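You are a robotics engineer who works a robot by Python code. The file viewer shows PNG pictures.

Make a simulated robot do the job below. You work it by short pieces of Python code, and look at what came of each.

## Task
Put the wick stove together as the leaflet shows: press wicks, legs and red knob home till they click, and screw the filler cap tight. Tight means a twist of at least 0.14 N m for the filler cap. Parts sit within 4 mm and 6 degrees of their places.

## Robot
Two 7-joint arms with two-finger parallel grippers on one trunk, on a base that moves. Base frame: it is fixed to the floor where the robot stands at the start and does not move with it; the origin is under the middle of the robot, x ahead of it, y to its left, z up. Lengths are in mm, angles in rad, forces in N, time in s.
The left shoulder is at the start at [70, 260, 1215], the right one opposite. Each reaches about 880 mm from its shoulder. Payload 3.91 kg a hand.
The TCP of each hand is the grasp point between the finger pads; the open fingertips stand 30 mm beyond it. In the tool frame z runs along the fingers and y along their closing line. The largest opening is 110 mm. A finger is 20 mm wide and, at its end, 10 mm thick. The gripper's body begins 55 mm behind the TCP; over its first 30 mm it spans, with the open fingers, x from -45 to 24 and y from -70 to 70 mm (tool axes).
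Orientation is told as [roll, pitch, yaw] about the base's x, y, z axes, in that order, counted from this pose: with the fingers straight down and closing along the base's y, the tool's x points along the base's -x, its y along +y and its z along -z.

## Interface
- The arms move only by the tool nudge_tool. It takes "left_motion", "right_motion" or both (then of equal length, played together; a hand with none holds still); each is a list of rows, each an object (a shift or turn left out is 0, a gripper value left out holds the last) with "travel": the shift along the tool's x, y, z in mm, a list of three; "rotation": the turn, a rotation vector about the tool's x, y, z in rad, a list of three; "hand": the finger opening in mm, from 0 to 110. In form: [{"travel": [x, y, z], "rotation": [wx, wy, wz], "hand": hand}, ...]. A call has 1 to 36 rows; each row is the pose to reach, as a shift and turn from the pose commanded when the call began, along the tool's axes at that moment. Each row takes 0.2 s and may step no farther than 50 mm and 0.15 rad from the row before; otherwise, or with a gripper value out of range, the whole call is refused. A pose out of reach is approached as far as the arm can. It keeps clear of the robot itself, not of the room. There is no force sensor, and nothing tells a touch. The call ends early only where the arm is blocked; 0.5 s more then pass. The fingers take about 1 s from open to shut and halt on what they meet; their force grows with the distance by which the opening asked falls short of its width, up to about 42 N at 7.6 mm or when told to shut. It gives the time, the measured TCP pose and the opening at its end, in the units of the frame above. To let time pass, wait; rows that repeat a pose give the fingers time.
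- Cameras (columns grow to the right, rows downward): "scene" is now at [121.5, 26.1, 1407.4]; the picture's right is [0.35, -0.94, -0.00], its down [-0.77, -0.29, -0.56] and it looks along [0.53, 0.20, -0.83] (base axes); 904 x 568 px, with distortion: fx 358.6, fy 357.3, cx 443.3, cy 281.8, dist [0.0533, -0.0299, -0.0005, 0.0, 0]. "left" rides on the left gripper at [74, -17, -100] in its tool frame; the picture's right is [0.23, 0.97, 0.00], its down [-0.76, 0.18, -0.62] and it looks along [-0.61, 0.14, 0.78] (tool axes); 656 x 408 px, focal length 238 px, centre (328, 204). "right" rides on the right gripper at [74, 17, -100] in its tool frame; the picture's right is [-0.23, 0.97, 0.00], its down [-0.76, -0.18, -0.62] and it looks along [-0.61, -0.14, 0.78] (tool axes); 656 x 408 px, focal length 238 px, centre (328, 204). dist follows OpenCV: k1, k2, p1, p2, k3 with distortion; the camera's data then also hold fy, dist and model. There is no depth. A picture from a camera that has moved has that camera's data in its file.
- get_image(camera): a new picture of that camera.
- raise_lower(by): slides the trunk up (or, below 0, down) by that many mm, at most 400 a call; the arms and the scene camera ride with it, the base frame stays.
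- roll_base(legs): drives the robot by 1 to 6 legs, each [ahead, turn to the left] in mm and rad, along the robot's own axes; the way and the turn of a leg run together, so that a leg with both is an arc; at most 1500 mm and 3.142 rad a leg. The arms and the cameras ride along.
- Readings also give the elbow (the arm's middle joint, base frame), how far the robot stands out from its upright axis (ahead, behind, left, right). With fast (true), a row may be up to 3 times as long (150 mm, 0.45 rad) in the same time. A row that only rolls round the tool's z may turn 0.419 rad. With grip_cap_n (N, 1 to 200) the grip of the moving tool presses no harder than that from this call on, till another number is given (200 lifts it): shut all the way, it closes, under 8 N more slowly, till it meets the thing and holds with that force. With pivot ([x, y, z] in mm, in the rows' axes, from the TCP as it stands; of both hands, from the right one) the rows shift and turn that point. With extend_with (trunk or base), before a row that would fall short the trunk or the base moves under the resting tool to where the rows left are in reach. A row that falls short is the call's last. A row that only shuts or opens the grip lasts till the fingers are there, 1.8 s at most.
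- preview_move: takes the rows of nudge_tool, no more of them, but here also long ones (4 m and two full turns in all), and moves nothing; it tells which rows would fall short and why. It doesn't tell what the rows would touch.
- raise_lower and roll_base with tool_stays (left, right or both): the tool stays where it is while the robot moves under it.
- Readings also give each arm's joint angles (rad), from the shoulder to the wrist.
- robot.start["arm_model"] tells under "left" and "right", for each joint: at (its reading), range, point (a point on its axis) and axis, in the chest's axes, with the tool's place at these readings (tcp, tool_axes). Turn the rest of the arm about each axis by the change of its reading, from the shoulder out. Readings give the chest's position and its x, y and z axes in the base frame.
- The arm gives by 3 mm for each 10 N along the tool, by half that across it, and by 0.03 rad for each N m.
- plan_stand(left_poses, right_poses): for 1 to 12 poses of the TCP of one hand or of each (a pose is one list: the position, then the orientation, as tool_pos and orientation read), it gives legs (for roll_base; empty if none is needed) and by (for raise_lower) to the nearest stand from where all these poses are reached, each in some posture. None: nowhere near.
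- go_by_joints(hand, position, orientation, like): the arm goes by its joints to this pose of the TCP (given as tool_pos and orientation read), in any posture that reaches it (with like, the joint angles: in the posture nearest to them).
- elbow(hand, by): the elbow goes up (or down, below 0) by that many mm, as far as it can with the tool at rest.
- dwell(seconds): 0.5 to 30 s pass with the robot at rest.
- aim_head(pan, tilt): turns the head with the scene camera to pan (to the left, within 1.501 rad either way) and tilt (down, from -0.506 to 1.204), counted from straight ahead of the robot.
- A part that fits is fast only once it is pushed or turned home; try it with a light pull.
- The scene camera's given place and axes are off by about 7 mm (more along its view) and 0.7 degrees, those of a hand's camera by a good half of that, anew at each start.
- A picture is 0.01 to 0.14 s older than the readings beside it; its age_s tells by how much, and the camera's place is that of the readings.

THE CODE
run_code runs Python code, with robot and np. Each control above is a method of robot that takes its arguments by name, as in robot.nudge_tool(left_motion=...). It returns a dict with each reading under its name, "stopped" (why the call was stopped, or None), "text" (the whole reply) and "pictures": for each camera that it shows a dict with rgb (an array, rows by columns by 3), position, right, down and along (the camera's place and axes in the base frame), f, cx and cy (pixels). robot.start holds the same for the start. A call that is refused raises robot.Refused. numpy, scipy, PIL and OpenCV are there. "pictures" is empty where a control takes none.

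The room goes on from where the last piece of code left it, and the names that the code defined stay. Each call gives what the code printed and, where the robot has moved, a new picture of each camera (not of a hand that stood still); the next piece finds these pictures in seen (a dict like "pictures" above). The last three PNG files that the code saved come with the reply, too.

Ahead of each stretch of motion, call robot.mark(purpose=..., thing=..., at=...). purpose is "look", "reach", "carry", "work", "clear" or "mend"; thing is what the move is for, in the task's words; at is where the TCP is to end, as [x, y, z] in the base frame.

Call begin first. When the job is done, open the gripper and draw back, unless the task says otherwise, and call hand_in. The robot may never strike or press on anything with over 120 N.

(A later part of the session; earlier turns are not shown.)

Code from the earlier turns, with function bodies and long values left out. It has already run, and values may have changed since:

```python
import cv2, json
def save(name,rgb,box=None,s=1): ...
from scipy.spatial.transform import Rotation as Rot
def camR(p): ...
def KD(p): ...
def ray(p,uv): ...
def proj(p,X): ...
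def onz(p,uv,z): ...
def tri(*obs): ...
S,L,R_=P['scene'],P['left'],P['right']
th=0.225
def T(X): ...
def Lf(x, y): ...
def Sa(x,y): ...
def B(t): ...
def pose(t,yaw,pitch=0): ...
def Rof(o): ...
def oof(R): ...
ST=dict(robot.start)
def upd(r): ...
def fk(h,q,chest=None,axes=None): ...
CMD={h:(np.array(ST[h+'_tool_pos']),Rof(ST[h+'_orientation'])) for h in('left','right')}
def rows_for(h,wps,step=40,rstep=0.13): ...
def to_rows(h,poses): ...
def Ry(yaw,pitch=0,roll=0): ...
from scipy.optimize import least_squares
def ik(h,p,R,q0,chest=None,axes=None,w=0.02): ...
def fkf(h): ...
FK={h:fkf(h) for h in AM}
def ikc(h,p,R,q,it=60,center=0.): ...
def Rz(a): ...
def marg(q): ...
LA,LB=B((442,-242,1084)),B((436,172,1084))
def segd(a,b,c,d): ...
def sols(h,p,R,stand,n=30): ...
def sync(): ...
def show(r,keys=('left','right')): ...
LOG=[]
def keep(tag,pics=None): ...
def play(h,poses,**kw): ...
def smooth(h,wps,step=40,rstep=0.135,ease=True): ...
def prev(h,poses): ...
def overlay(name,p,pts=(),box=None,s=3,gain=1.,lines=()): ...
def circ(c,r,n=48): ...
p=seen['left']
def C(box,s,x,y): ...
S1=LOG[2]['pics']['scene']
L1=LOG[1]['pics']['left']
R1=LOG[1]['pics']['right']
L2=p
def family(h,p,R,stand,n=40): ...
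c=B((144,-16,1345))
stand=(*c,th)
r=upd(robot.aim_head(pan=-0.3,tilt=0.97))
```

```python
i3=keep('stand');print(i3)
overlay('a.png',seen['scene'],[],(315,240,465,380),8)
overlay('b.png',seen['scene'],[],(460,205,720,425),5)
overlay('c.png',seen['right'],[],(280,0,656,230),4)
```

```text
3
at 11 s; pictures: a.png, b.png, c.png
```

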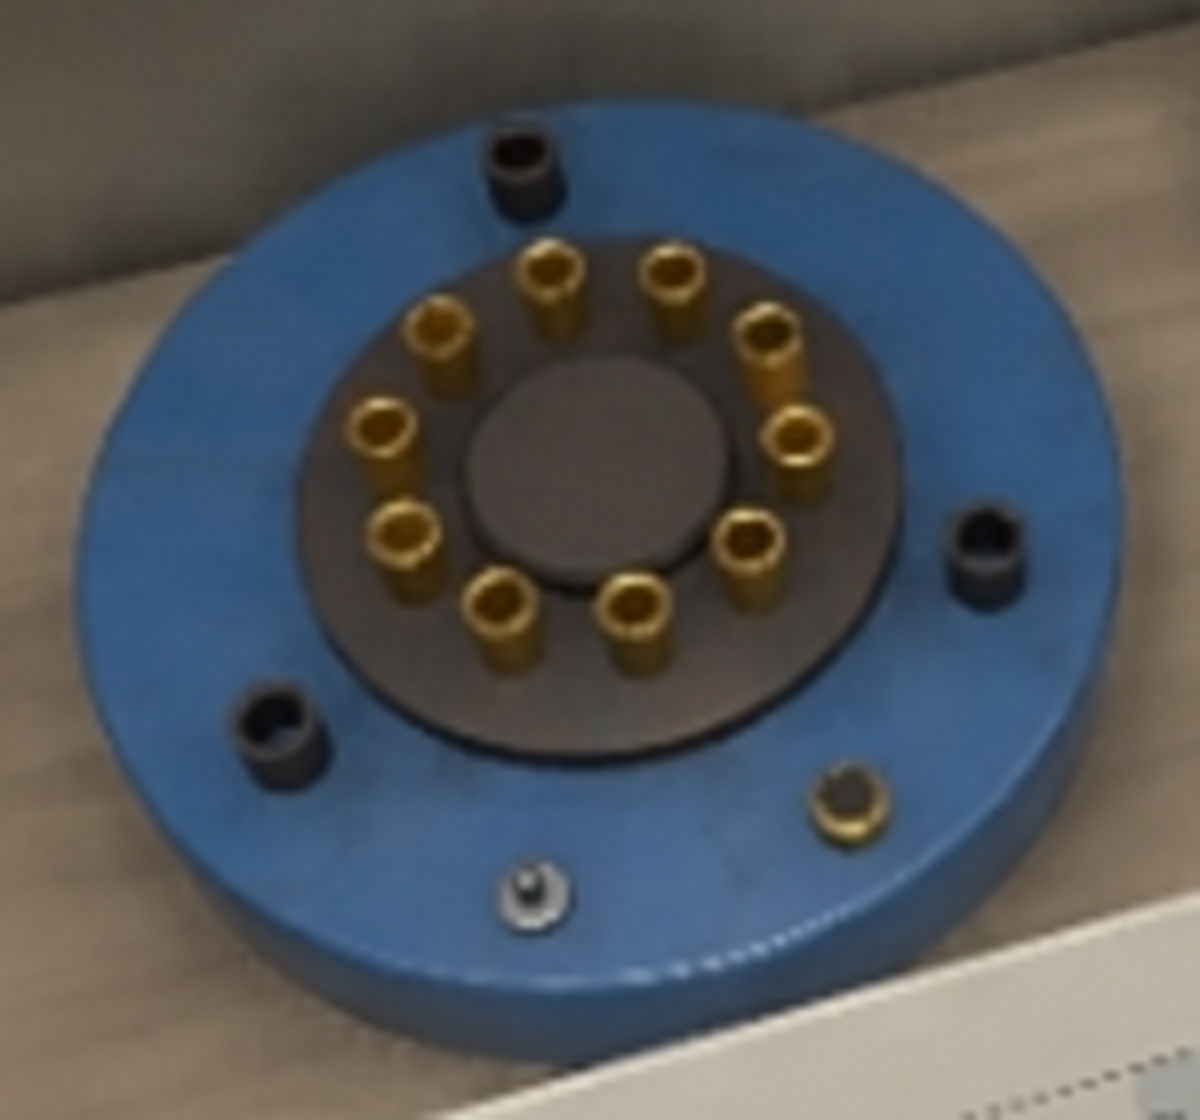

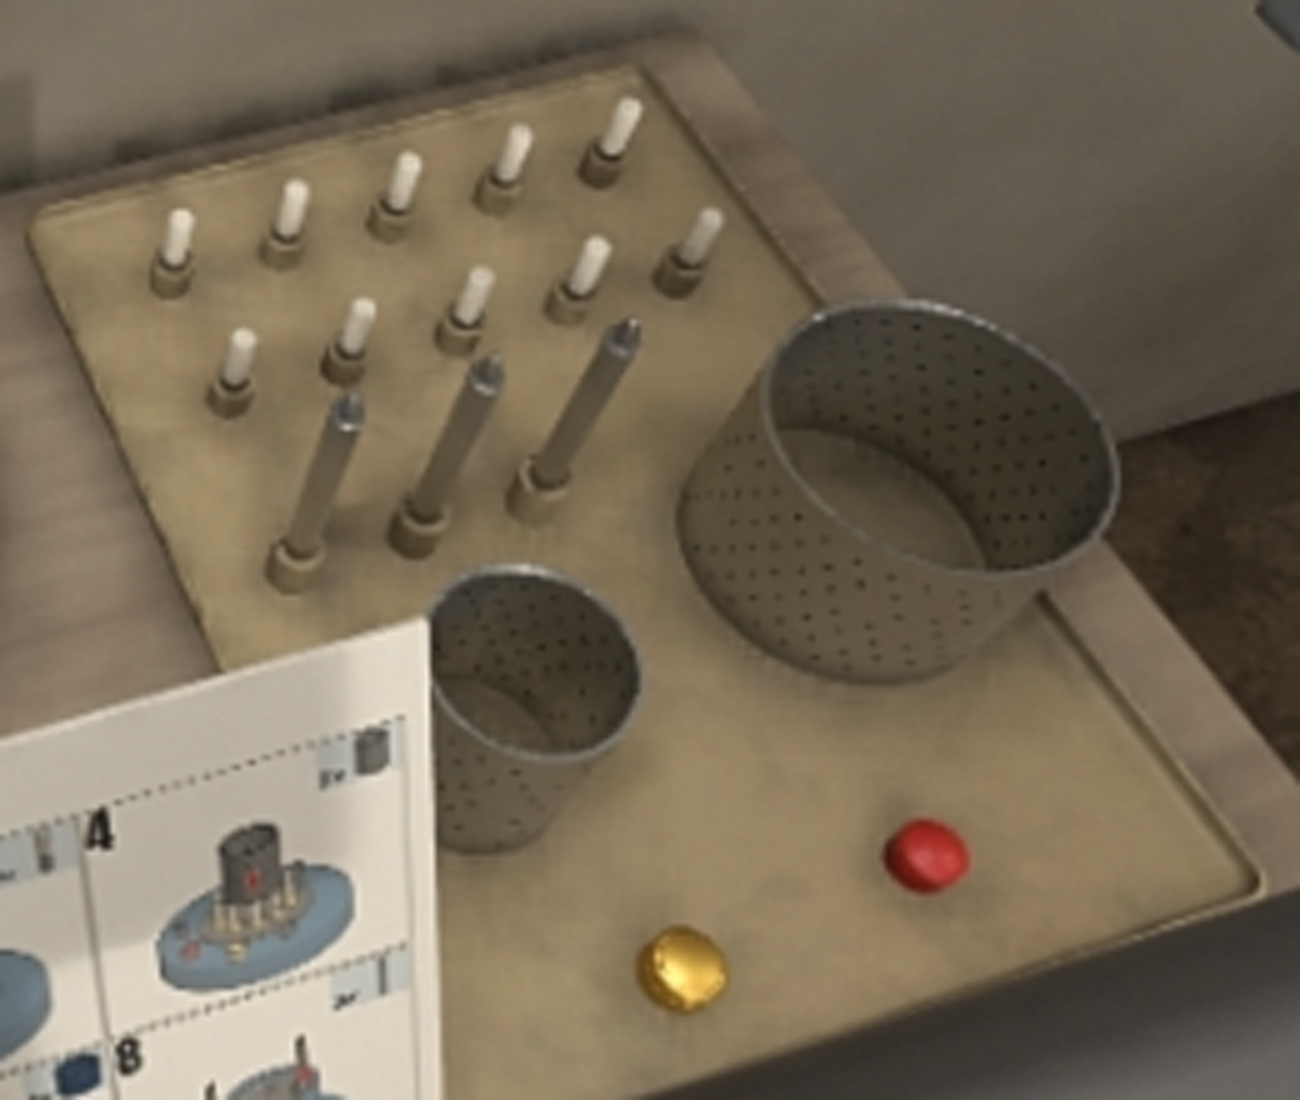

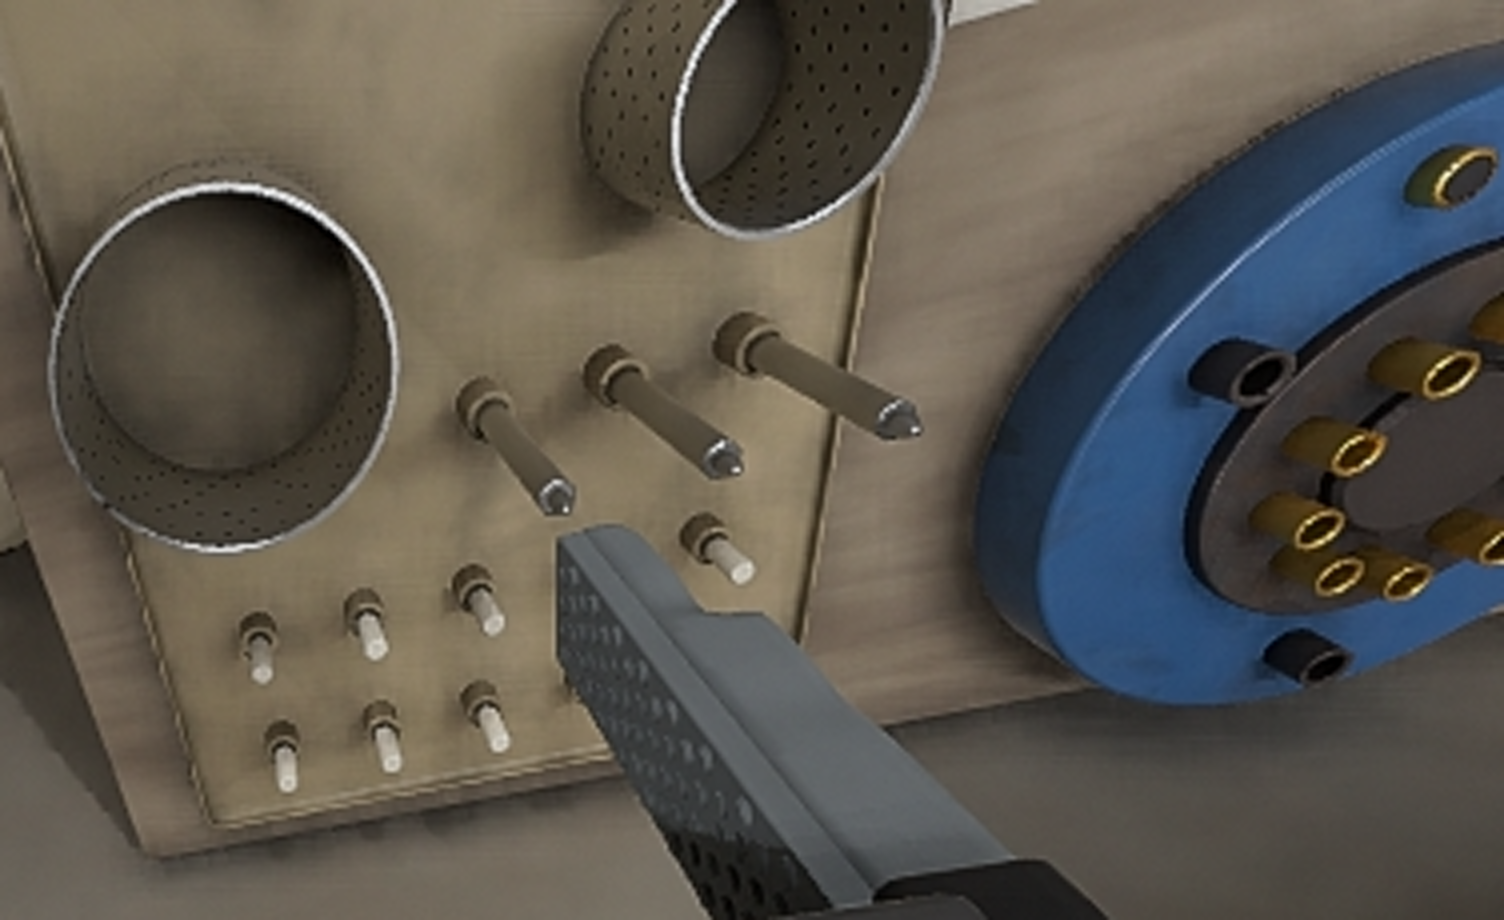

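```python
OBS={}
def obs(i,cam,box,s,sig=0.4,**pts):
    for n,xy in pts.items(): OBS[(i,cam,n)]=(np.array(C(box,s,*xy)),sig)
obs(3,'scene',(315,240),8,0.3,s0=(550,269),s1=(672,271),s2=(767,333),s3=(797,435),s4=(748,540),s5=(633,604),s6=(499,601),s7=(404,532),s8=(381,427),s9=(438,326),g0=(519,152),g1=(986,531),g2=(273,714),neck=(849,790),stem=(528,880))
obs(2,'scene',(410,190),4,0.4,s0=(341,132),s1=(393,152),s2=(427,188),s3=(425,233),s4=(388,264),s5=(329,272),s6=(274,253),s7=(244,213),s8=(250,171),s9=(287,141),g0=(342,89),g1=(492,303),g2=(165,268),
    w0=(790,189),w1=(893,198),w2=(997,207),w3=(1104,216),w4=(1212,226),w5=(806,286),w6=(914,296),w8=(1137,316),w9=(1250,327))
obs(1,'left',(220,150),8,0.3,s0=(616,637),s1=(527,615),s2=(463,562),s3=(448,489),s4=(497,428),s5=(590,405),s6=(686,428),s7=(747,490),s8=(751,563),s9=(698,617),g0=(630,703),g1=(324,383),g2=(865,386),neck=(461,230),stem=(709,228))
obs(3,'right',(280,0),4,0.4,s4=(1451,373),s3=(1358,453),s2=(1319,527),s1=(1339,575),s0=(1407,580),g1=(1262,376),g0=(1327,663),neck=(1467,176),w4=(287,783),w3=(391,763),w2=(499,742),w9=(262,674),w8=(376,649),w7=(492,624),w5=(741,572),l0=(917,430),l1=(737,470),l2=(565,509),tblFR=(145,857))
obs(3,'scene',(460,205),5,0.4,w0=(181,219),w1=(296,189),w2=(408,161),w3=(519,133),w4=(629,107),w5=(243,339),w6=(363,307),w7=(481,276),w8=(597,245),w9=(711,217),l0=(349,400),l1=(490,362),l2=(629,325),knob=(932,852),cap=(688,965),tblFR=(700,33),leafTR=(428,617),trayNR=(1262,888))
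obs(1,'right',(340,20),4,0.5,knob=(279,418),cap=(526,286),l0=(868,717),g1=(1172,568),trayNR=(22,432))
obs(1,'left',(20,60),6,0.5,knob=(428,244),cap=(711,207),w0=(1149,998),leafTR=(788,701),trayNR=(40,97))
obs(0,'scene',(560,170),4,0.5,knob=(855,838),cap=(560,828),w0=(283,106),w1=(403,115),w2=(523,124),w3=(645,133),w4=(768,143),w5=(308,207),w9=(823,249),leafTR=(482,267),trayNR=(1208,1003))
obs(0,'right',(330,20),4,0.5,cap=(735,375),l0=(1178,943),l1=(975,987),trayNR=(78,548))
CAL={c:np.zeros(6) for c in('scene','left','right')};PT={};PIC={}
def corr(p,x):
    Rm=camR(p);q=dict(p);q['position']=np.array(p['position'])+Rm.T@x[:3];Rn=Rot.from_rotvec(x[3:6]).as_matrix().T@Rm
    q['right'],q['down'],q['along']=Rn;return q
def pic(i,c,own=True):
    p=corr(LOG[i]['pics'][c],CAL[c])
    return corr(p,PIC[(i,c)]) if own and (i,c) in PIC else p
def fastproj(p,X):
    Xc=(X-p['position'])@np.array([p['right'],p['down'],p['along']]).T;x=Xc[:,:2]/Xc[:,2:]
    if 'dist' in p:
        k1,k2,p1,p2,k3=p['dist'];r2=(x**2).sum(1);rad=1+k1*r2+k2*r2**2
        x=np.c_[x[:,0]*rad+2*p1*x[:,0]*x[:,1]+p2*(r2+2*x[:,0]**2),x[:,1]*rad+p1*(r2+2*x[:,1]**2)+2*p2*x[:,0]*x[:,1]]
    return x*[p['f'],p.get('fy',p['f'])]+[p['cx'],p['cy']]
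def BA(verbose=True):
    names=sorted({k[2] for k in OBS});names=[n for n in names if sum(k[2]==n for k in OBS)>=2]
    ks=sorted({k[:2] for k in OBS});cams=list(CAL)
    X0=np.array([PT[n] if n in PT else tri(*[(pic(*k[:2]),v[0]) for k,v in OBS.items() if k[2]==n])[0] for n in names])
    G={k:[(names.index(kk[2]),*v) for kk,v in OBS.items() if kk[:2]==k and kk[2] in names] for k in ks}
    G={k:(np.array([a[0] for a in g]),np.array([a[1] for a in g]),np.array([a[2] for a in g])) for k,g in G.items() if g};ks=list(G)
    sc={'scene':np.array([4,4,7,.008,.008,.008]),'left':np.array([2.5,2.5,4,.005,.005,.005]),'right':np.array([2.5,2.5,4,.005,.005,.005])}
    sp=np.array([.4,.4,.4,.0012,.0012,.0012]);si=[i for i,n in enumerate(names) if n[0]=='s' and n[1].isdigit()]
    def f(x,det=False):
        cal=x[:18].reshape(3,6);pp=x[18:18+6*len(ks)].reshape(-1,6);X=x[18+6*len(ks):].reshape(-1,3);r=[(cal[j]/sc[c]) for j,c in enumerate(cams)]+[(pp/sp).ravel()];D={}
        for j,k in enumerate(ks):
            p=corr(corr(LOG[k[0]]['pics'][k[1]],cal[cams.index(k[1])]),pp[j]);e=fastproj(p,X[G[k][0]])-G[k][1];r.append((e/G[k][2][:,None]).ravel());D[k]=e
        r.append((X[si,2]-X[si,2].mean())/0.2)
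        return D if det else np.concatenate(r)
    x0=np.r_[np.concatenate([CAL[c] for c in cams]),np.concatenate([PIC.get(k,np.zeros(6)) for k in ks]),X0.ravel()]
    r=least_squares(f,x0,x_scale='jac',loss='soft_l1',f_scale=2,max_nfev=25);x=r.x
    for j,c in enumerate(cams): CAL[c]=x[6*j:6*j+6]
    for j,k in enumerate(ks): PIC[k]=x[18+6*j:24+6*j]
    for n,X in zip(names,x[18+6*len(ks):].reshape(-1,3)): PT[n]=X
    sd=np.sqrt(np.diag(np.linalg.inv(r.jac.T@r.jac)))
    for j,c in enumerate(cams): print(c,CAL[c]*[1,1,1,1e3,1e3,1e3],'+-',sd[6*j:6*j+6]*[1,1,1,1e3,1e3,1e3])
    for k,e in f(x,True).items(): print(k,'rms %.2f'%np.sqrt((e**2).mean()),PIC[k]*[1,1,1,1e3,1e3,1e3],[(names[i],ee.round(1).tolist()) for i,ee in zip(G[k][0],e) if np.abs(ee).max()>1.2])
    if verbose:
        for n,s in zip(names,sd[18+6*len(ks):].reshape(-1,3)): print(n,T(PT[n]),s.round(1))
BA()
```

```text
scene [-0.32  0.66 -9.65  2.04 -3.53 -5.52] +- [1.93 2.1  2.61 2.85 3.18 2.62]
left [ 1.46 -0.34 -2.44 -0.63 -0.38  2.8 ] +- [1.9  1.93 2.7  3.13 3.39 2.81]
right [ 0.73 -0.93  2.04 -6.17 -4.59  0.75] +- [2.02 2.01 2.95 3.61 3.57 2.59]
(0, 'right') rms 0.25 [ 0.21 -0.02  0.    0.09  0.64 -0.25] []
(0, 'scene') rms 0.16 [-0.    0.11 -0.   -0.04 -0.46  0.45] []
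(1, 'left') rms 0.15 [ 0.04 -0.01 -0.02 -0.04 -0.02  0.16] []
(1, 'right') rms 0.24 [-0.15  0.11  0.03 -0.47 -0.47  0.21] []
(2, 'scene') rms 0.15 [ 0.1   0.02  0.04 -0.19  0.13  0.2 ] []
(3, 'right') rms 0.15 [-0.04 -0.11 -0.02  0.06 -0.41  0.09] []
(3, 'scene') rms 0.18 [-0.1  -0.13 -0.07  0.28  0.24 -0.8 ] []
cap [ 377.03 -380.87  844.92] [2.3 2.  3.4]
g0 [783.41 -43.07 904.12] [3.3 2.6 3.9]
g1 [ 625.5  -134.94  904.57] [2.7 2.1 3.5]
g2 [629.77  49.17 899.31] [3.9 2.6 5.7]
knob [ 390.4  -497.58  842.44] [2.5 2.2 3.6]
l0 [ 585.82 -308.4   970.34] [2.4 2.  3.2]
l1 [ 586.49 -368.59  969.65] [2.5 2.  3.2]
l2 [ 587.35 -429.3   968.86] [2.5 2.1 3.4]
leafTR [ 443.68 -242.26 1087.61] [2.3 1.7 3.2]
neck [569.28 -83.13 895.26] [2.6 2.1 3.6]
s0 [732.56 -43.5  916.85] [3.1 2.4 3.6]
s1 [722.09 -74.93 916.84] [3.  2.4 3.6]
s2 [695.  -94.7 916.9] [2.9 2.3 3.6]
s3 [661.65 -94.84 916.87] [2.8 2.2 3.6]
s4 [634.79 -75.04 916.87] [2.7 2.2 3.6]
s5 [624.68 -43.   916.87] [2.7 2.2 3.6]
s6 [634.78 -11.38 916.86] [2.7 2.3 3.6]
s7 [661.75   8.   916.87] [2.8 2.4 3.6]
s8 [695.08   8.12 916.87] [2.9 2.5 3.6]
s9 [722.28 -11.77 916.87] [3.1 2.5 3.6]
stem [572.53  -2.51 888.57] [3.7 2.3 6.3]
tblFR [ 840.24 -666.94  823.72] [5.7 3.4 6. ]
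trayNR [ 342.53 -618.35  834.03] [2.6 2.4 3.9]
w0 [ 755.32 -317.38  880.43] [5.2 2.6 5.5]
w1 [ 757.63 -378.47  878.91] [5.6 2.9 5.9]
w2 [ 757.18 -437.45  879.78] [3.4 2.4 4. ]
w3 [ 757.97 -497.61  879.76] [3.6 2.5 4.2]
w4 [ 758.11 -557.54  879.81] [3.9 2.7 4.4]
w5 [ 680.87 -318.54  879.93] [2.9 2.2 3.7]
w6 [ 681.07 -377.94  880.52] [7.2 3.6 8.7]
w7 [ 682.04 -438.49  879.86] [3.1 2.3 4. ]
w8 [ 682.23 -497.77  881.1 ] [3.2 2.4 4.1]
w9 [ 683.15 -558.1   880.39] [3.4 2.5 4.2]
at 11 s; pictures: none, as the robot has not moved
```

```python
def Y(a,pitch=0,roll=0): return Rz(th)@Rof([roll,pitch,a])
def W(t,a,g,*st): return (B(t),Y(a),g,*st)
def prevlong(h,wps):
    ps=[(w[0],w[1],w[2]) for w in wps];return prev(h,ps)
a=1.57
print(prevlong('right',[W((420,-520,1050),1.2,60),W((390,-497,950),a,60),W((390,-497,859),a,60),W((400,-490,1020),a,60),W((570,-380,1040),a,60),W((575,-200,1020),a,60),W((572,-3,980),a,60),W((572,-3,915),a,60),W((572,-3,1000),a,60),W((690,-200,1010),a,60),W((757,-557,960),a,60),W((757,-557,892),a,60),W((757,-557,1000),a,60),W((732,-43,1000),a,60),W((732,-43,950),a,60)]))
def chestA(): return np.array(ST['chest position']),np.array(ST['chest axes']).T
def simq(h,poses,q=None,center=0.05):
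    c,A=chestA();q=np.array(ST[h+'_joint angles'] if q is None else q);out=[]
    for p,R,*_ in poses:
        q,e,P_=ikc(h,A.T@(p-c),A.T@R,q,15,center);q,e,P_=ikc(h,A.T@(p-c),A.T@R,q,15);P_=P_@A.T+c
        out.append((q,e,min(segd(P_[i],P_[i+1],LA,LB) for i in range(1,5)),T(P_[3])))
    return out
q1=simq('right',[W((390,-497,1000),a,60)],[1.2,1.4,-2.1,2.1,-.7,-.3,.5])[0];print(q1)
c,A=chestA();q0=np.array(ST['right_joint angles'])
for s in np.linspace(0,1,7):
    t,Rt,P_,_=FK['right'](q0+(q1[0]-q0)*s);print(T(A@t+c),(A@Rt)[:,2],T(A@P_[3]+c))
```

```text
every row is in reach
(array([ 1.43,  1.6 , -1.82,  2.38, -1.29, -0.28,  0.75]), np.float64(0.02848674680596862), np.float64(281.06910249586105), array([ 232.22, -655.15, 1334.34]))
[ 499.73 -549.72 1220.8 ] [ 0. -0. -1.] [ 270.9  -571.91 1575.77]
[ 446.13 -589.85 1188.31] [ 0.03 -0.   -1.  ] [ 213.82 -600.5  1542.  ]
[ 404.51 -597.86 1139.86] [ 0.02  0.02 -1.  ] [ 176.33 -623.23 1493.9 ]
[ 380.93 -581.11 1088.21] [ 0.01  0.05 -1.  ] [ 161.64 -639.79 1440.43]
[ 373.97 -550.85 1044.37] [-0.02  0.07 -1.  ] [ 169.2  -650.29 1390.94]
[ 378.59 -519.32 1014.41] [-0.02  0.05 -1.  ] [ 194.97 -655.18 1353.63]
[ 389.99 -497.    999.98] [-0.  0. -1.] [ 232.22 -655.15 1334.34]
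at 11 s; pictures: scene
```

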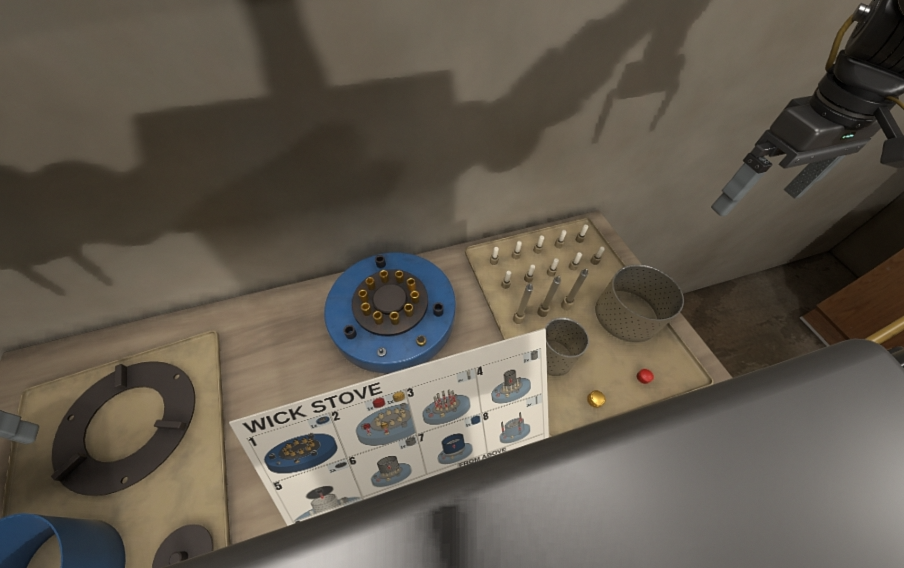

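```python
robot.mark(purpose='reach',thing='red knob',at=[float(x) for x in B((390,-497,859))])
p=B((390,-497,985));Rr=Y(np.pi/2)
r=upd(robot.go_by_joints(hand='right',position=[float(x) for x in p],orientation=[float(x) for x in oof(Rr)],like=[1.38,1.52,-1.9,2.35,-1.2,-0.3,0.75]));show(r,['right'])
CMD['right']=(p,Rr)
```

```text
stopped None clock 14.4 chest [142.3, 16.3, 1343.0]
right T [ 389.32 -498.83  985.  ] [0.002, -0.001, 1.797] w 109.8 q [1.199, 1.581, -1.653, 2.354, -1.234, -0.312, 0.719] elb [ 237.88 -656.73 1329.9 ]
at 14 s; pictures: scene, right
```

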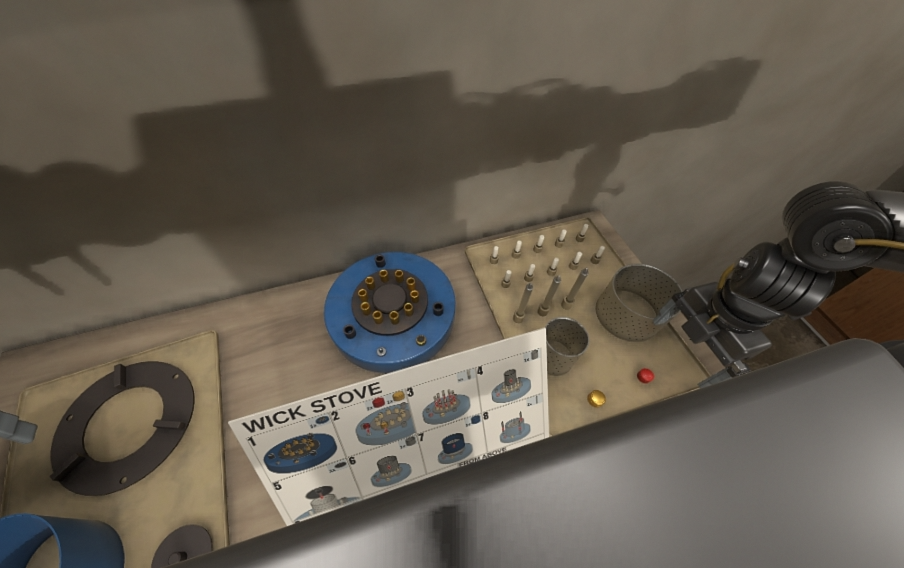

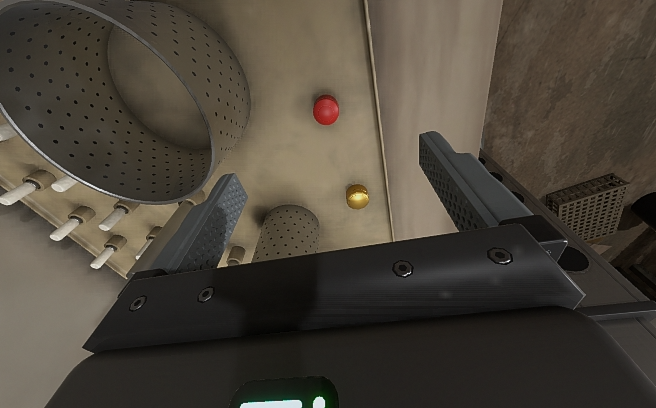

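```python
i4=keep('aboveknob');print(i4)
def toolpose(i,h='right'):
    s=LOG[i]['st'];return np.array(s[h+'_tool_pos']),Rof(s[h+'_orientation'])
for i in (0,1,3,4):
    tp,tR=toolpose(i);p=LOG[i]['pics']['right'];print(tR.T@(p['position']-tp),(camR(p)@tR).round(4).tolist())
p=pic(4,'right');tp,tR=toolpose(4)
tips=[tp+tR@np.array([x,y,30]) for x in(-10,10) for y in (-55,55)]
overlay('a.png',p,tips,(190,80,470,240),5,1.3)
overlay('b.png',p,[PT[n] for n in PT if n[0]=='w'],(0,0,280,290),4)
overlay('c.png',p,[],(300,85,380,220),9)
```

```text
4
[  72.97   15.65 -101.37] [[-0.2279, 0.9737, 0.0019], [-0.7622, -0.1772, -0.6226], [-0.6058, -0.1433, 0.7826]]
[  75.87   16.15 -100.68] [[-0.2292, 0.9734, -0.0013], [-0.7621, -0.1803, -0.6218], [-0.6055, -0.1415, 0.7831]]
[  73.95   15.2  -102.49] [[-0.2257, 0.9742, -0.0015], [-0.7629, -0.1777, -0.6217], [-0.6059, -0.1392, 0.7833]]
[  73.42   17.84 -100.74] [[-0.227, 0.9739, 0.0011], [-0.7618, -0.1769, -0.6232], [-0.6067, -0.1423, 0.7821]]
at 14 s; pictures: a.png, b.png, c.png
```

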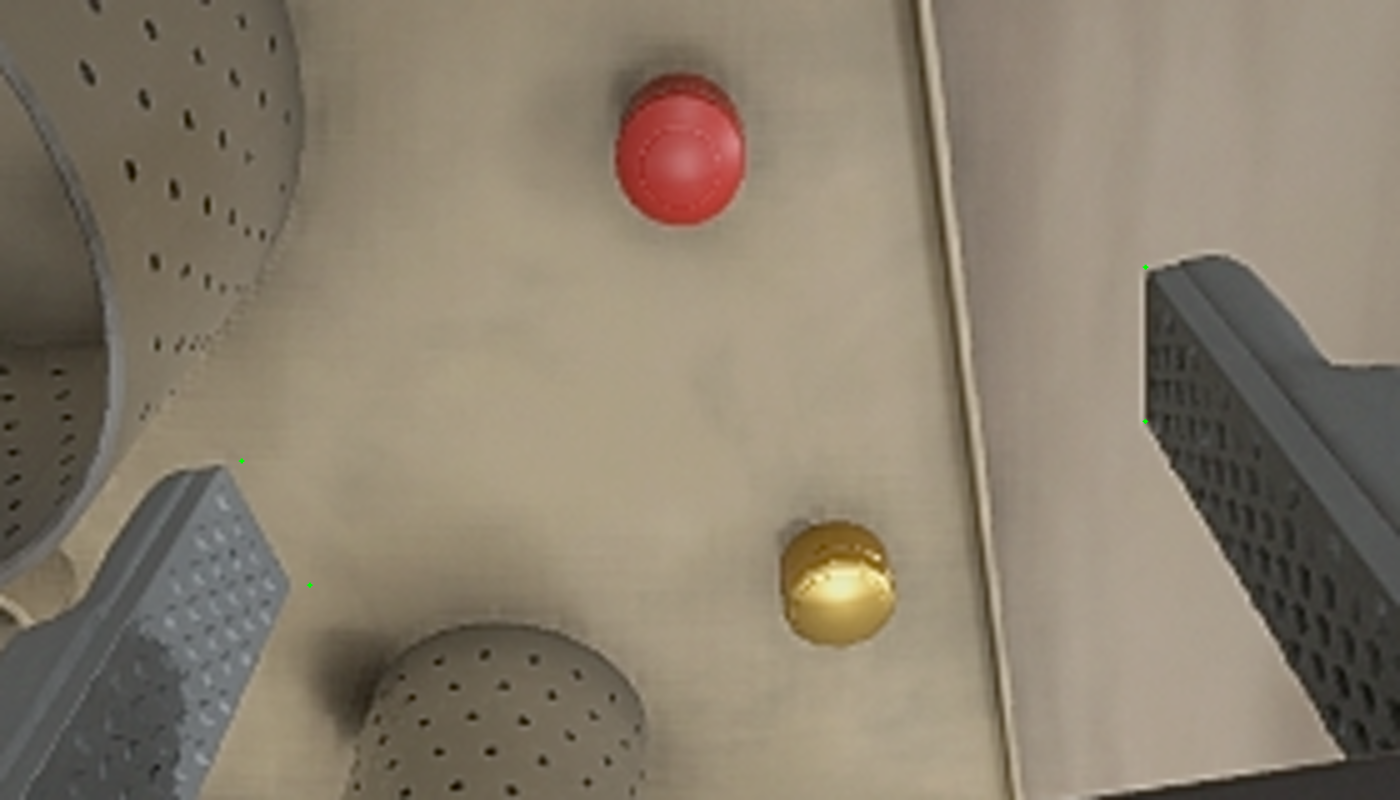

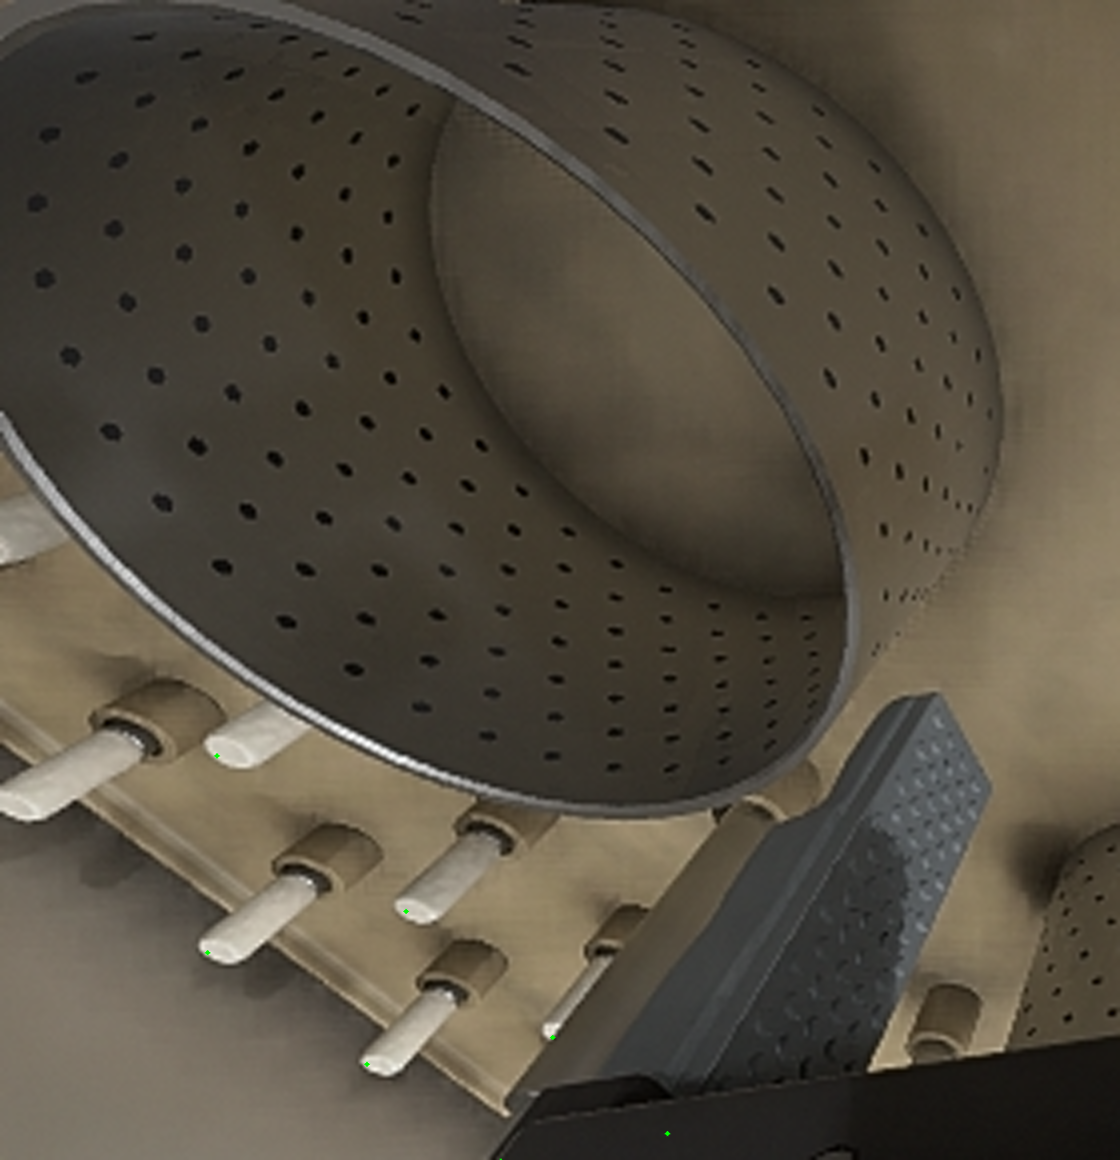

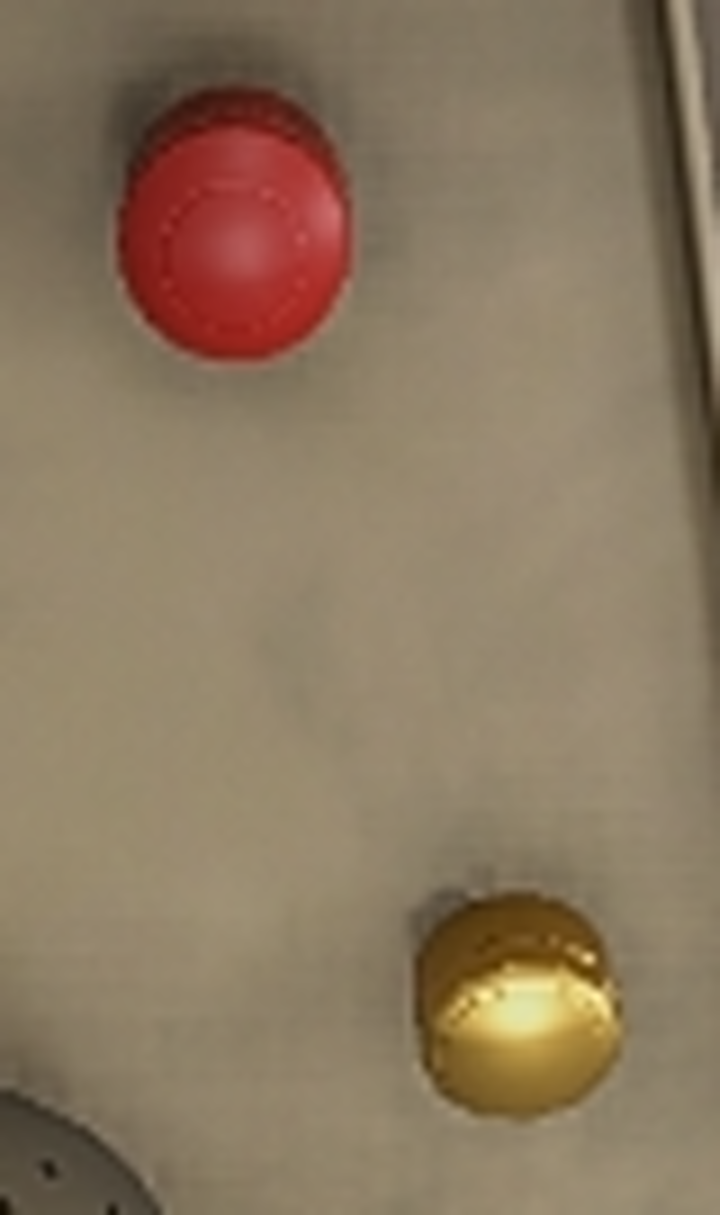

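```python
for c in ('scene','left','right'):
    for i in range(len(LOG)):
        if c in LOG[i]['pics']:
            p=LOG[i]['pics'][c];print(c,i,p['position'],(camR(p)*1000).round(1).tolist()[::2], LOG[i]['st']['chest position'] if c=='scene' else LOG[i]['st'][c+'_tool_pos'])
print(CMD['right'][0], (CMD['right'][1].T@(LOG[4]['pics']['right']['position']-CMD['right'][0])), (camR(LOG[4]['pics']['right'])@CMD['right'][1]).round(4).tolist())
a=LOG[3]['pics']['scene']['rgb'][230:400,300:600].mean(2).astype(np.float32);b=LOG[4]['pics']['scene']['rgb'][230:400,300:600].mean(2).astype(np.float32)
print(cv2.phaseCorrelate(a,b,cv2.createHanningWindow(a.shape[::-1],cv2.CV_32F)), proj(LOG[3]['pics']['scene'],PT['s3']),proj(LOG[4]['pics']['scene'],PT['s3']))
print(fk('right',ST['right_joint angles'])[0])
```

```text
scene 0 [ 121.5   26.1 1407.4] [[346.1, -938.2, -0.2], [529.7, 195.5, -825.4]] [0.1, -0.3, 1214.0]
scene 1 [ 122.1   25.8 1538.2] [[346.0, -938.2, -0.5], [529.4, 195.7, -825.5]] [0.1, 0.6, 1345.0]
scene 2 [ 121.7   26.2 1537.5] [[346.1, -938.2, -0.1], [529.6, 195.5, -825.4]] [-0.1, 0.7, 1344.7]
scene 3 [ 267.6   21.6 1537.4] [[-73.5, -997.3, 0.1], [563.0, -41.6, -825.4]] [143.8, 16.4, 1344.7]
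scene 4 [ 267.4   21.5 1535.3] [[-73.6, -997.3, 0.0], [563.1, -41.6, -825.4]] [142.3, 16.3, 1343.0]
left 0 [ 220.6  100.1 1291.9] [[-226.9, 973.9, -1.6], [606.0, 139.9, -783.1]] [294.4, 116.9, 1192.0]
left 1 [ 219.6   98.7 1421.1] [[-227.9, 973.7, -0.9], [606.5, 141.2, -782.5]] [293.8, 116.4, 1322.8]
left 2 [ 414.2  455.3 1229.3] [[186.8, -982.4, 2.8], [-611.6, -118.6, -782.2]] [340.8, 440.9, 1128.8]
left 3 [ 444.5  552.1 1229.2] [[400.7, -916.2, 3.9], [-570.4, -252.8, -781.5]] [377.1, 521.1, 1129.5]
left 4 [ 444.3  552.  1229.3] [[400.7, -916.2, 3.7], [-570.4, -252.7, -781.5]] [376.9, 521.1, 1129.6]
right 0 [ 282.  -517.2 1191.8] [[226.0, 974.1, -1.7], [606.9, -142.1, -782.0]] [355.1, -532.7, 1090.5]
right 1 [ 281.  -516.8 1320.4] [[227.3, 973.8, 1.5], [606.6, -140.3, -782.5]] [357.0, -532.8, 1219.8]
right 2 [ 282.1 -516.  1321.6] [[225.5, 974.2, -0.5], [607.8, -141.1, -781.4]] [356.6, -533.4, 1220.6]
right 3 [ 533.1 -425.6 1322.6] [[2.7, 1000.0, 0.7], [622.6, -1.1, -782.5]] [608.7, -424.0, 1220.2]
right 4 [ 490.1 -475.  1085.7] [[-1000.0, 2.8, 1.1], [0.9, 623.6, -781.8]] [490.8, -399.4, 985.0]
[ 491.05 -397.46  985.  ] [  75.37   18.23 -100.7 ] [[-0.2258, 0.9742, -0.0011], [-0.7614, -0.1772, -0.6236], [-0.6077, -0.14, 0.7818]]
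((-0.06728978562324528, -0.5338814664235372), 0.964398560418023) [[412.63 293.59]] [[412.52 293.01]]
[ 490.85 -397.12  984.9 ]
at 14 s; pictures: none, as the robot has not moved
```

```python
def shift(i,j,c,X,r=24):
    pa,pb=LOG[i]['pics'][c],LOG[j]['pics'][c];u=proj(pa,X)[0];x,y=np.round(u).astype(int)
    g=lambda p:cv2.GaussianBlur(p['rgb'].mean(2).astype(np.float32),(0,0),1)
    pt=np.array([[[x,y]]],np.float32);q,st,e=cv2.calcOpticalFlowPyrLK(g(pa).astype(np.uint8),g(pb).astype(np.uint8),pt,None,winSize=(r,r),maxLevel=1,criteria=(3,50,1e-4))
    return q[0,0]-pt[0,0],proj(pb,X)[0]-u
for n in('knob','cap','l0','trayNR'): print(n,shift(1,2,'right',PT[n]))
for X in (B((346,359,849)),B((489,463,830)),B((291,178,826))): print(shift(3,4,'left',X))
print([ (i,c,p['age_s']) for i in range(5) for c,p in LOG[i]['pics'].items()])
```

```text
knob (array([-0.  , -0.49], dtype=float32), array([-0.19, -0.91]))
cap (array([-0.06, -0.65], dtype=float32), array([-0.11, -0.85]))
l0 (array([-0.08, -0.64], dtype=float32), array([-0.52, -0.6 ]))
trayNR (array([-0.13,  0.03], dtype=float32), array([-0.19, -1.06]))
(array([ 0.02, -0.01], dtype=float32), array([ 0.02, -0.12]))
(array([-0.17, -0.21], dtype=float32), array([ 0.02, -0.17]))
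(array([0.34, 0.  ], dtype=float32), array([ 0.03, -0.09]))
[(0, 'scene', 0.113), (0, 'right', 0.113), (0, 'left', 0.135), (1, 'scene', 0.128), (1, 'right', 0.128), (1, 'left', 0.117), (2, 'scene', 0.106), (2, 'right', 0.139), (2, 'left', 0.129), (3, 'scene', 0.129), (3, 'right', 0.128), (3, 'left', 0.118), (4, 'scene', 0.111), (4, 'right', 0.111), (4, 'left', 0.133)]
at 14 s; pictures: none, as the robot has not moved
```

```python
def orth(M):
    u,s,vt=np.linalg.svd(np.array(M,float));return u@vt
MR={'right':orth([[-0.2275,0.9738,0],[-0.762,-0.178,-0.6225],[-0.6062,-0.1416,0.7826]]),'left':orth([[0.2275,0.9738,0],[-0.762,0.178,-0.6225],[-0.6062,0.1416,0.7826]])}
MP={'right':np.array([73.9,17.2,-100.4]),'left':np.array([73.9,-17.2,-100.4])}
def handpose(p,h):
    Rh=camR(p).T@MR[h];return np.array(p['position'])-Rh@MP[h],Rh
def toolcam(h,cal=None):
    p=dict(position=MP[h],right=MR[h][0],down=MR[h][1],along=MR[h][2],f=238.2,cx=328.,cy=204.)
    return corr(p,CAL[h] if cal is None else cal)
FOB={'right':[],'left':[]}
for xy,X in [((1146,272),(10,54.9,30)),((1146,425),(-10,54.9,30)),((222,466),(10,-54.9,30)),((291,583),(-10,-54.9,30))]: FOB['right'].append((np.array(X,float),np.array(C((190,80),5,*xy))))
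SP=np.array([.25,.25,.25,.0008,.0008,.0008])
def BA(verbose=True,quiet=False):
    names=sorted({k[2] for k in OBS});names=[n for n in names if sum(k[2]==n for k in OBS)>=2]
    ks=sorted({k[:2] for k in OBS});cams=list(CAL)
    X0=np.array([PT[n] if n in PT else tri(*[(pic(*k[:2]),v[0]) for k,v in OBS.items() if k[2]==n])[0] for n in names])
    G={k:[(names.index(kk[2]),*v) for kk,v in OBS.items() if kk[:2]==k and kk[2] in names] for k in ks}
    G={k:(np.array([a[0] for a in g]),np.array([a[1] for a in g]),np.array([a[2] for a in g])) for k,g in G.items() if g};ks=list(G)
    sc={'scene':np.array([4,4,7,.008,.008,.008]),'left':np.array([2.5,2.5,4,.005,.005,.005]),'right':np.array([2.5,2.5,4,.005,.005,.005])}
    grp=[[i for i,n in enumerate(names) if n[0]==c and n[1].isdigit()] for c in 'swglh'];grp=[g for g in grp if len(g)>1]
    base={k:corr(LOG[k[0]]['pics'][k[1]],np.zeros(6)) for k in ks}
    def cq(p,x):
        Rm=np.array([p['right'],p['down'],p['along']]);q={k:v for k,v in p.items() if k!='rgb'};q['position']=p['position']+Rm.T@x[:3];q['right'],q['down'],q['along']=cv2.Rodrigues(x[3:6])[0].T@Rm;return q
    tc={h:toolcam(h,np.zeros(6)) for h in FOB}
    def f(x,det=False):
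        cal=x[:18].reshape(3,6);pp=x[18:18+6*len(ks)].reshape(-1,6);X=x[18+6*len(ks):].reshape(-1,3);r=[(cal[j]/sc[c]) for j,c in enumerate(cams)]+[(pp/SP).ravel()];D={}
        for j,k in enumerate(ks):
            p=cq(cq(base[k],cal[cams.index(k[1])]),pp[j]);e=fastproj(p,X[G[k][0]])-G[k][1];r.append((e/G[k][2][:,None]).ravel());D[k]=e
        for g in grp: r.append((X[g,2]-X[g,2].mean())/0.2)
        for h in FOB:
            if FOB[h]:
                e=fastproj(cq(tc[h],cal[cams.index(h)]),np.array([a[0] for a in FOB[h]]))-np.array([a[1] for a in FOB[h]]);r.append(e.ravel()/0.6)
                if det: print('fingers',h,e.round(1).tolist())
        return D if det else np.concatenate(r)
    x0=np.r_[np.concatenate([CAL[c] for c in cams]),np.concatenate([PIC.get(k,np.zeros(6)) for k in ks]),X0.ravel()]
    r=least_squares(f,x0,x_scale='jac',loss='soft_l1',f_scale=2,max_nfev=12);x=r.x
    for j,c in enumerate(cams): CAL[c]=x[6*j:6*j+6]
    for j,k in enumerate(ks): PIC[k]=x[18+6*j:24+6*j]
    for n,X in zip(names,x[18+6*len(ks):].reshape(-1,3)): PT[n]=X
    sd=np.sqrt(np.diag(np.linalg.inv(r.jac.T@r.jac)))
    for j,c in enumerate(cams): print(c,CAL[c]*[1,1,1,1e3,1e3,1e3],'+-',sd[6*j:6*j+6]*[1,1,1,1e3,1e3,1e3])
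    for k,e in f(x,True).items():
        if not quiet or k[0]>=len(LOG)-3: print(k,'rms %.2f'%np.sqrt((e**2).mean()),PIC[k]*[1,1,1,1e3,1e3,1e3],[(names[i],ee.round(1).tolist()) for i,ee in zip(G[k][0],e) if np.abs(ee).max()>1.2])
    if verbose:
        for n,s in zip(names,sd[18+6*len(ks):].reshape(-1,3)):
            if verbose is True or n in verbose: print(n,T(PT[n]),s.round(1))
obs(4,'right',(0,0),4,0.5,w3=(17,805),w2=(219,951),w1=(379,1063),w8=(229,750),w7=(415,909))
obs(4,'right',(300,85),9,0.8,knob=(234,252),cap=(521,1040))
BA(['knob','cap','s0','s5','w1','w8','stem','neck','l0'])
```

```text
scene [-0.09  1.79 -6.44  0.84 -4.41 -6.74] +- [1.65 1.79 1.69 2.21 2.2  1.81]
left [ 1.12 -1.52  0.55  0.79  0.48  2.28] +- [1.7  1.77 1.9  2.59 2.68 2.14]
right [ 2.58 -0.74  3.55 -3.56 -5.68 -2.15] +- [0.42 0.38 0.76 2.07 1.74 1.55]
fingers right [[-1.1, -0.3], [-1.1, 0.2], [1.5, -0.3], [1.5, 1.3]]
(0, 'right') rms 0.31 [ 0.14 -0.05 -0.07  0.09  0.83 -0.28] []
(0, 'scene') rms 0.18 [ 0.    0.05 -0.   -0.06 -0.24  0.29] []
(1, 'left') rms 0.15 [ 0.01 -0.02  0.    0.04  0.03  0.06] []
(1, 'right') rms 0.29 [-0.04  0.09  0.02 -0.45 -0.08  0.21] []
(2, 'scene') rms 0.17 [ 0.08  0.    0.04 -0.06  0.17  0.39] []
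(3, 'right') rms 0.19 [ 0.04 -0.2  -0.02  0.83  0.38  0.08] []
(3, 'scene') rms 0.21 [-0.08 -0.04 -0.04  0.06 -0.05 -0.84] []
(4, 'right') rms 0.30 [-0.15  0.02 -0.31 -0.15 -2.13  0.08] []
cap [ 377.17 -379.84  842.81] [0.7 0.7 1.2]
knob [ 390.75 -496.02  840.73] [0.7 0.7 1.4]
l0 [ 585.62 -306.84  967.68] [0.9 1.  1.1]
neck [568.04 -82.46 893.86] [1.2 1.3 1.3]
s0 [730.8  -42.81 915.08] [1.5 1.5 1.2]
s5 [623.4  -42.41 915.11] [1.4 1.4 1.2]
stem [571.17  -2.15 887.34] [2.9 1.5 5.3]
w1 [ 755.1  -375.85  877.77] [1.4 1.1 1.2]
w8 [ 682.26 -496.39  877.77] [1.1 0.9 1.2]
at 14 s; pictures: none, as the robot has not moved
```

```python
from scipy.ndimage import map_coordinates,gaussian_filter
def fitcirc(pts,c0,r0,fixz=None,fixr=None):
    """pts: list of (pic,uv) on one level circle"""
    def f(x):
        z=x[2] if fixz is None else fixz;rr=x[3] if fixr is None else fixr
        return np.r_[[np.linalg.norm(onz(p,uv,z)[:2]-x[:2])-rr for p,uv in pts],1e-3*(x[2]-c0[2]),1e-3*(x[3]-r0)]
    r=least_squares(f,np.r_[c0,r0],loss='soft_l1',f_scale=.5);x=r.x.copy()
    if fixz is not None:x[2]=fixz
    if fixr is not None:x[3]=fixr
    return x[:3],x[3],np.sqrt(np.mean(r.fun**2))
def P2(i,c,box,s,l): return [(pic(i,c),C(box,s,*xy)) for xy in l]
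otop=P2(4,'right',(0,0),4,[(300,20),(450,85),(600,188),(750,345),(838,520),(852,640),(790,762),(620,810),(400,760),(200,643),(50,495)])+P2(3,'right',(280,0),4,[(228,187),(395,360),(228,548),(54,368),(340,240),(340,490),(110,497),(110,232)])+P2(3,'scene',(460,205),5,[(890,302),(1116,470),(1000,573),(766,385),(850,518),(1040,352)])
obot=P2(4,'right',(0,0),4,[(680,24),(800,88),(900,180),(975,300),(1002,410),(985,510)])+P2(3,'scene',(460,205),5,[(677,515),(720,610),(800,662),(890,683)])+P2(1,'right',(340,20),4,[(268,545),(200,568),(152,625)])+P2(0,'scene',(560,170),4,[(676,520),(720,620),(820,690),(905,709)])
itop=P2(3,'scene',(460,205),5,[(520,567),(640,675),(560,756),(470,730),(600,598)])+P2(3,'right',(280,0),4,[(677,130),(760,234),(870,180),(940,30),(700,45)])+P2(1,'right',(340,20),4,[(770,432),(830,480),(680,597),(632,555),(690,460),(780,562)])
ibot=P2(4,'right',(190,80),5,[(495,622),(410,650),(590,648)])+P2(1,'right',(340,20),4,[(640,355),(560,390),(524,460)])+P2(0,'right',(330,20),4,[(865,456),(760,495),(706,580)])+P2(0,'scene',(560,170),4,[(420,690),(360,675),(470,677)])+P2(3,'scene',(460,205),5,[(480,855),(520,845)])
GEO={}
for n,pts,c0,r0 in [('otop',otop,(531,-560,925),68),('obot',obot,(531,-560,825),68),('itop',itop,(485,-360,925),40),('ibot',ibot,(485,-360,825),40)]:
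    c,r,e=fitcirc(pts,B(c0),r0);GEO[n]=(c,r);print(n,T(c),r,e)
```

```text
otop [ 526.13 -546.    926.55] 65.19002696921946 0.9874355406181722
obot [ 526.48 -543.97  827.23] 65.60871848362457 1.2842509153108361
itop [ 480.65 -341.41  927.06] 39.66815864191975 0.599308759142136
ibot [ 479.99 -343.07  825.82] 39.48100319874582 0.5647590906587485
at 14 s; pictures: none, as the robot has not moved
```

```python
def go(h,wps,sm=True,check=True,**kw):
    ps=smooth(h,wps,**{k:kw.pop(k) for k in('step','rstep') if k in kw}) if sm else rows_for(h,wps)
    if check:
        t=prev(h,ps)
        if not t.startswith('every'): print('NOT MOVED:',t);return None
    return play(h,ps,**kw)
def hp(h,p=None):
    p=seen[h] if p is None else p;t,Rh=handpose(p,h)
    print('hand by cam',T(t),'d',T(t-CMD[h][0]),'rot',T(Rot.from_matrix(Rh@CMD[h][1].T).as_rotvec()*1000));return t,Rh
def snap(tag,*cams):
    pics={}
    for c in cams:
        r=upd(robot.get_image(camera=c));pics[c]=r['pictures'][c]
    i=keep(tag,pics);print('log',i)
    for c in cams:
        if c!='scene': hp(c,pics[c])
    return i
r=go('right',[W((390.7,-496,900),2.1,44)],step=25)
i=snap('knob near','right','scene')
overlay('a.png',pic(i,'right'),[PT['knob'],PT['cap']],(200,60,460,280),5,1.2)
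```

```text
right T [ 391.93 -495.94  899.4 ] err [ 1.23  0.06 -0.6 ] rot [-2.01  3.6  -1.  ] w 44.4 t 15.7
log 5
hand by cam [ 389.65 -496.18  899.54] d [-1.05 -0.18 -0.46] rot [-1.4   1.6   2.78]
at 16 s; pictures: scene, right, a.png
```

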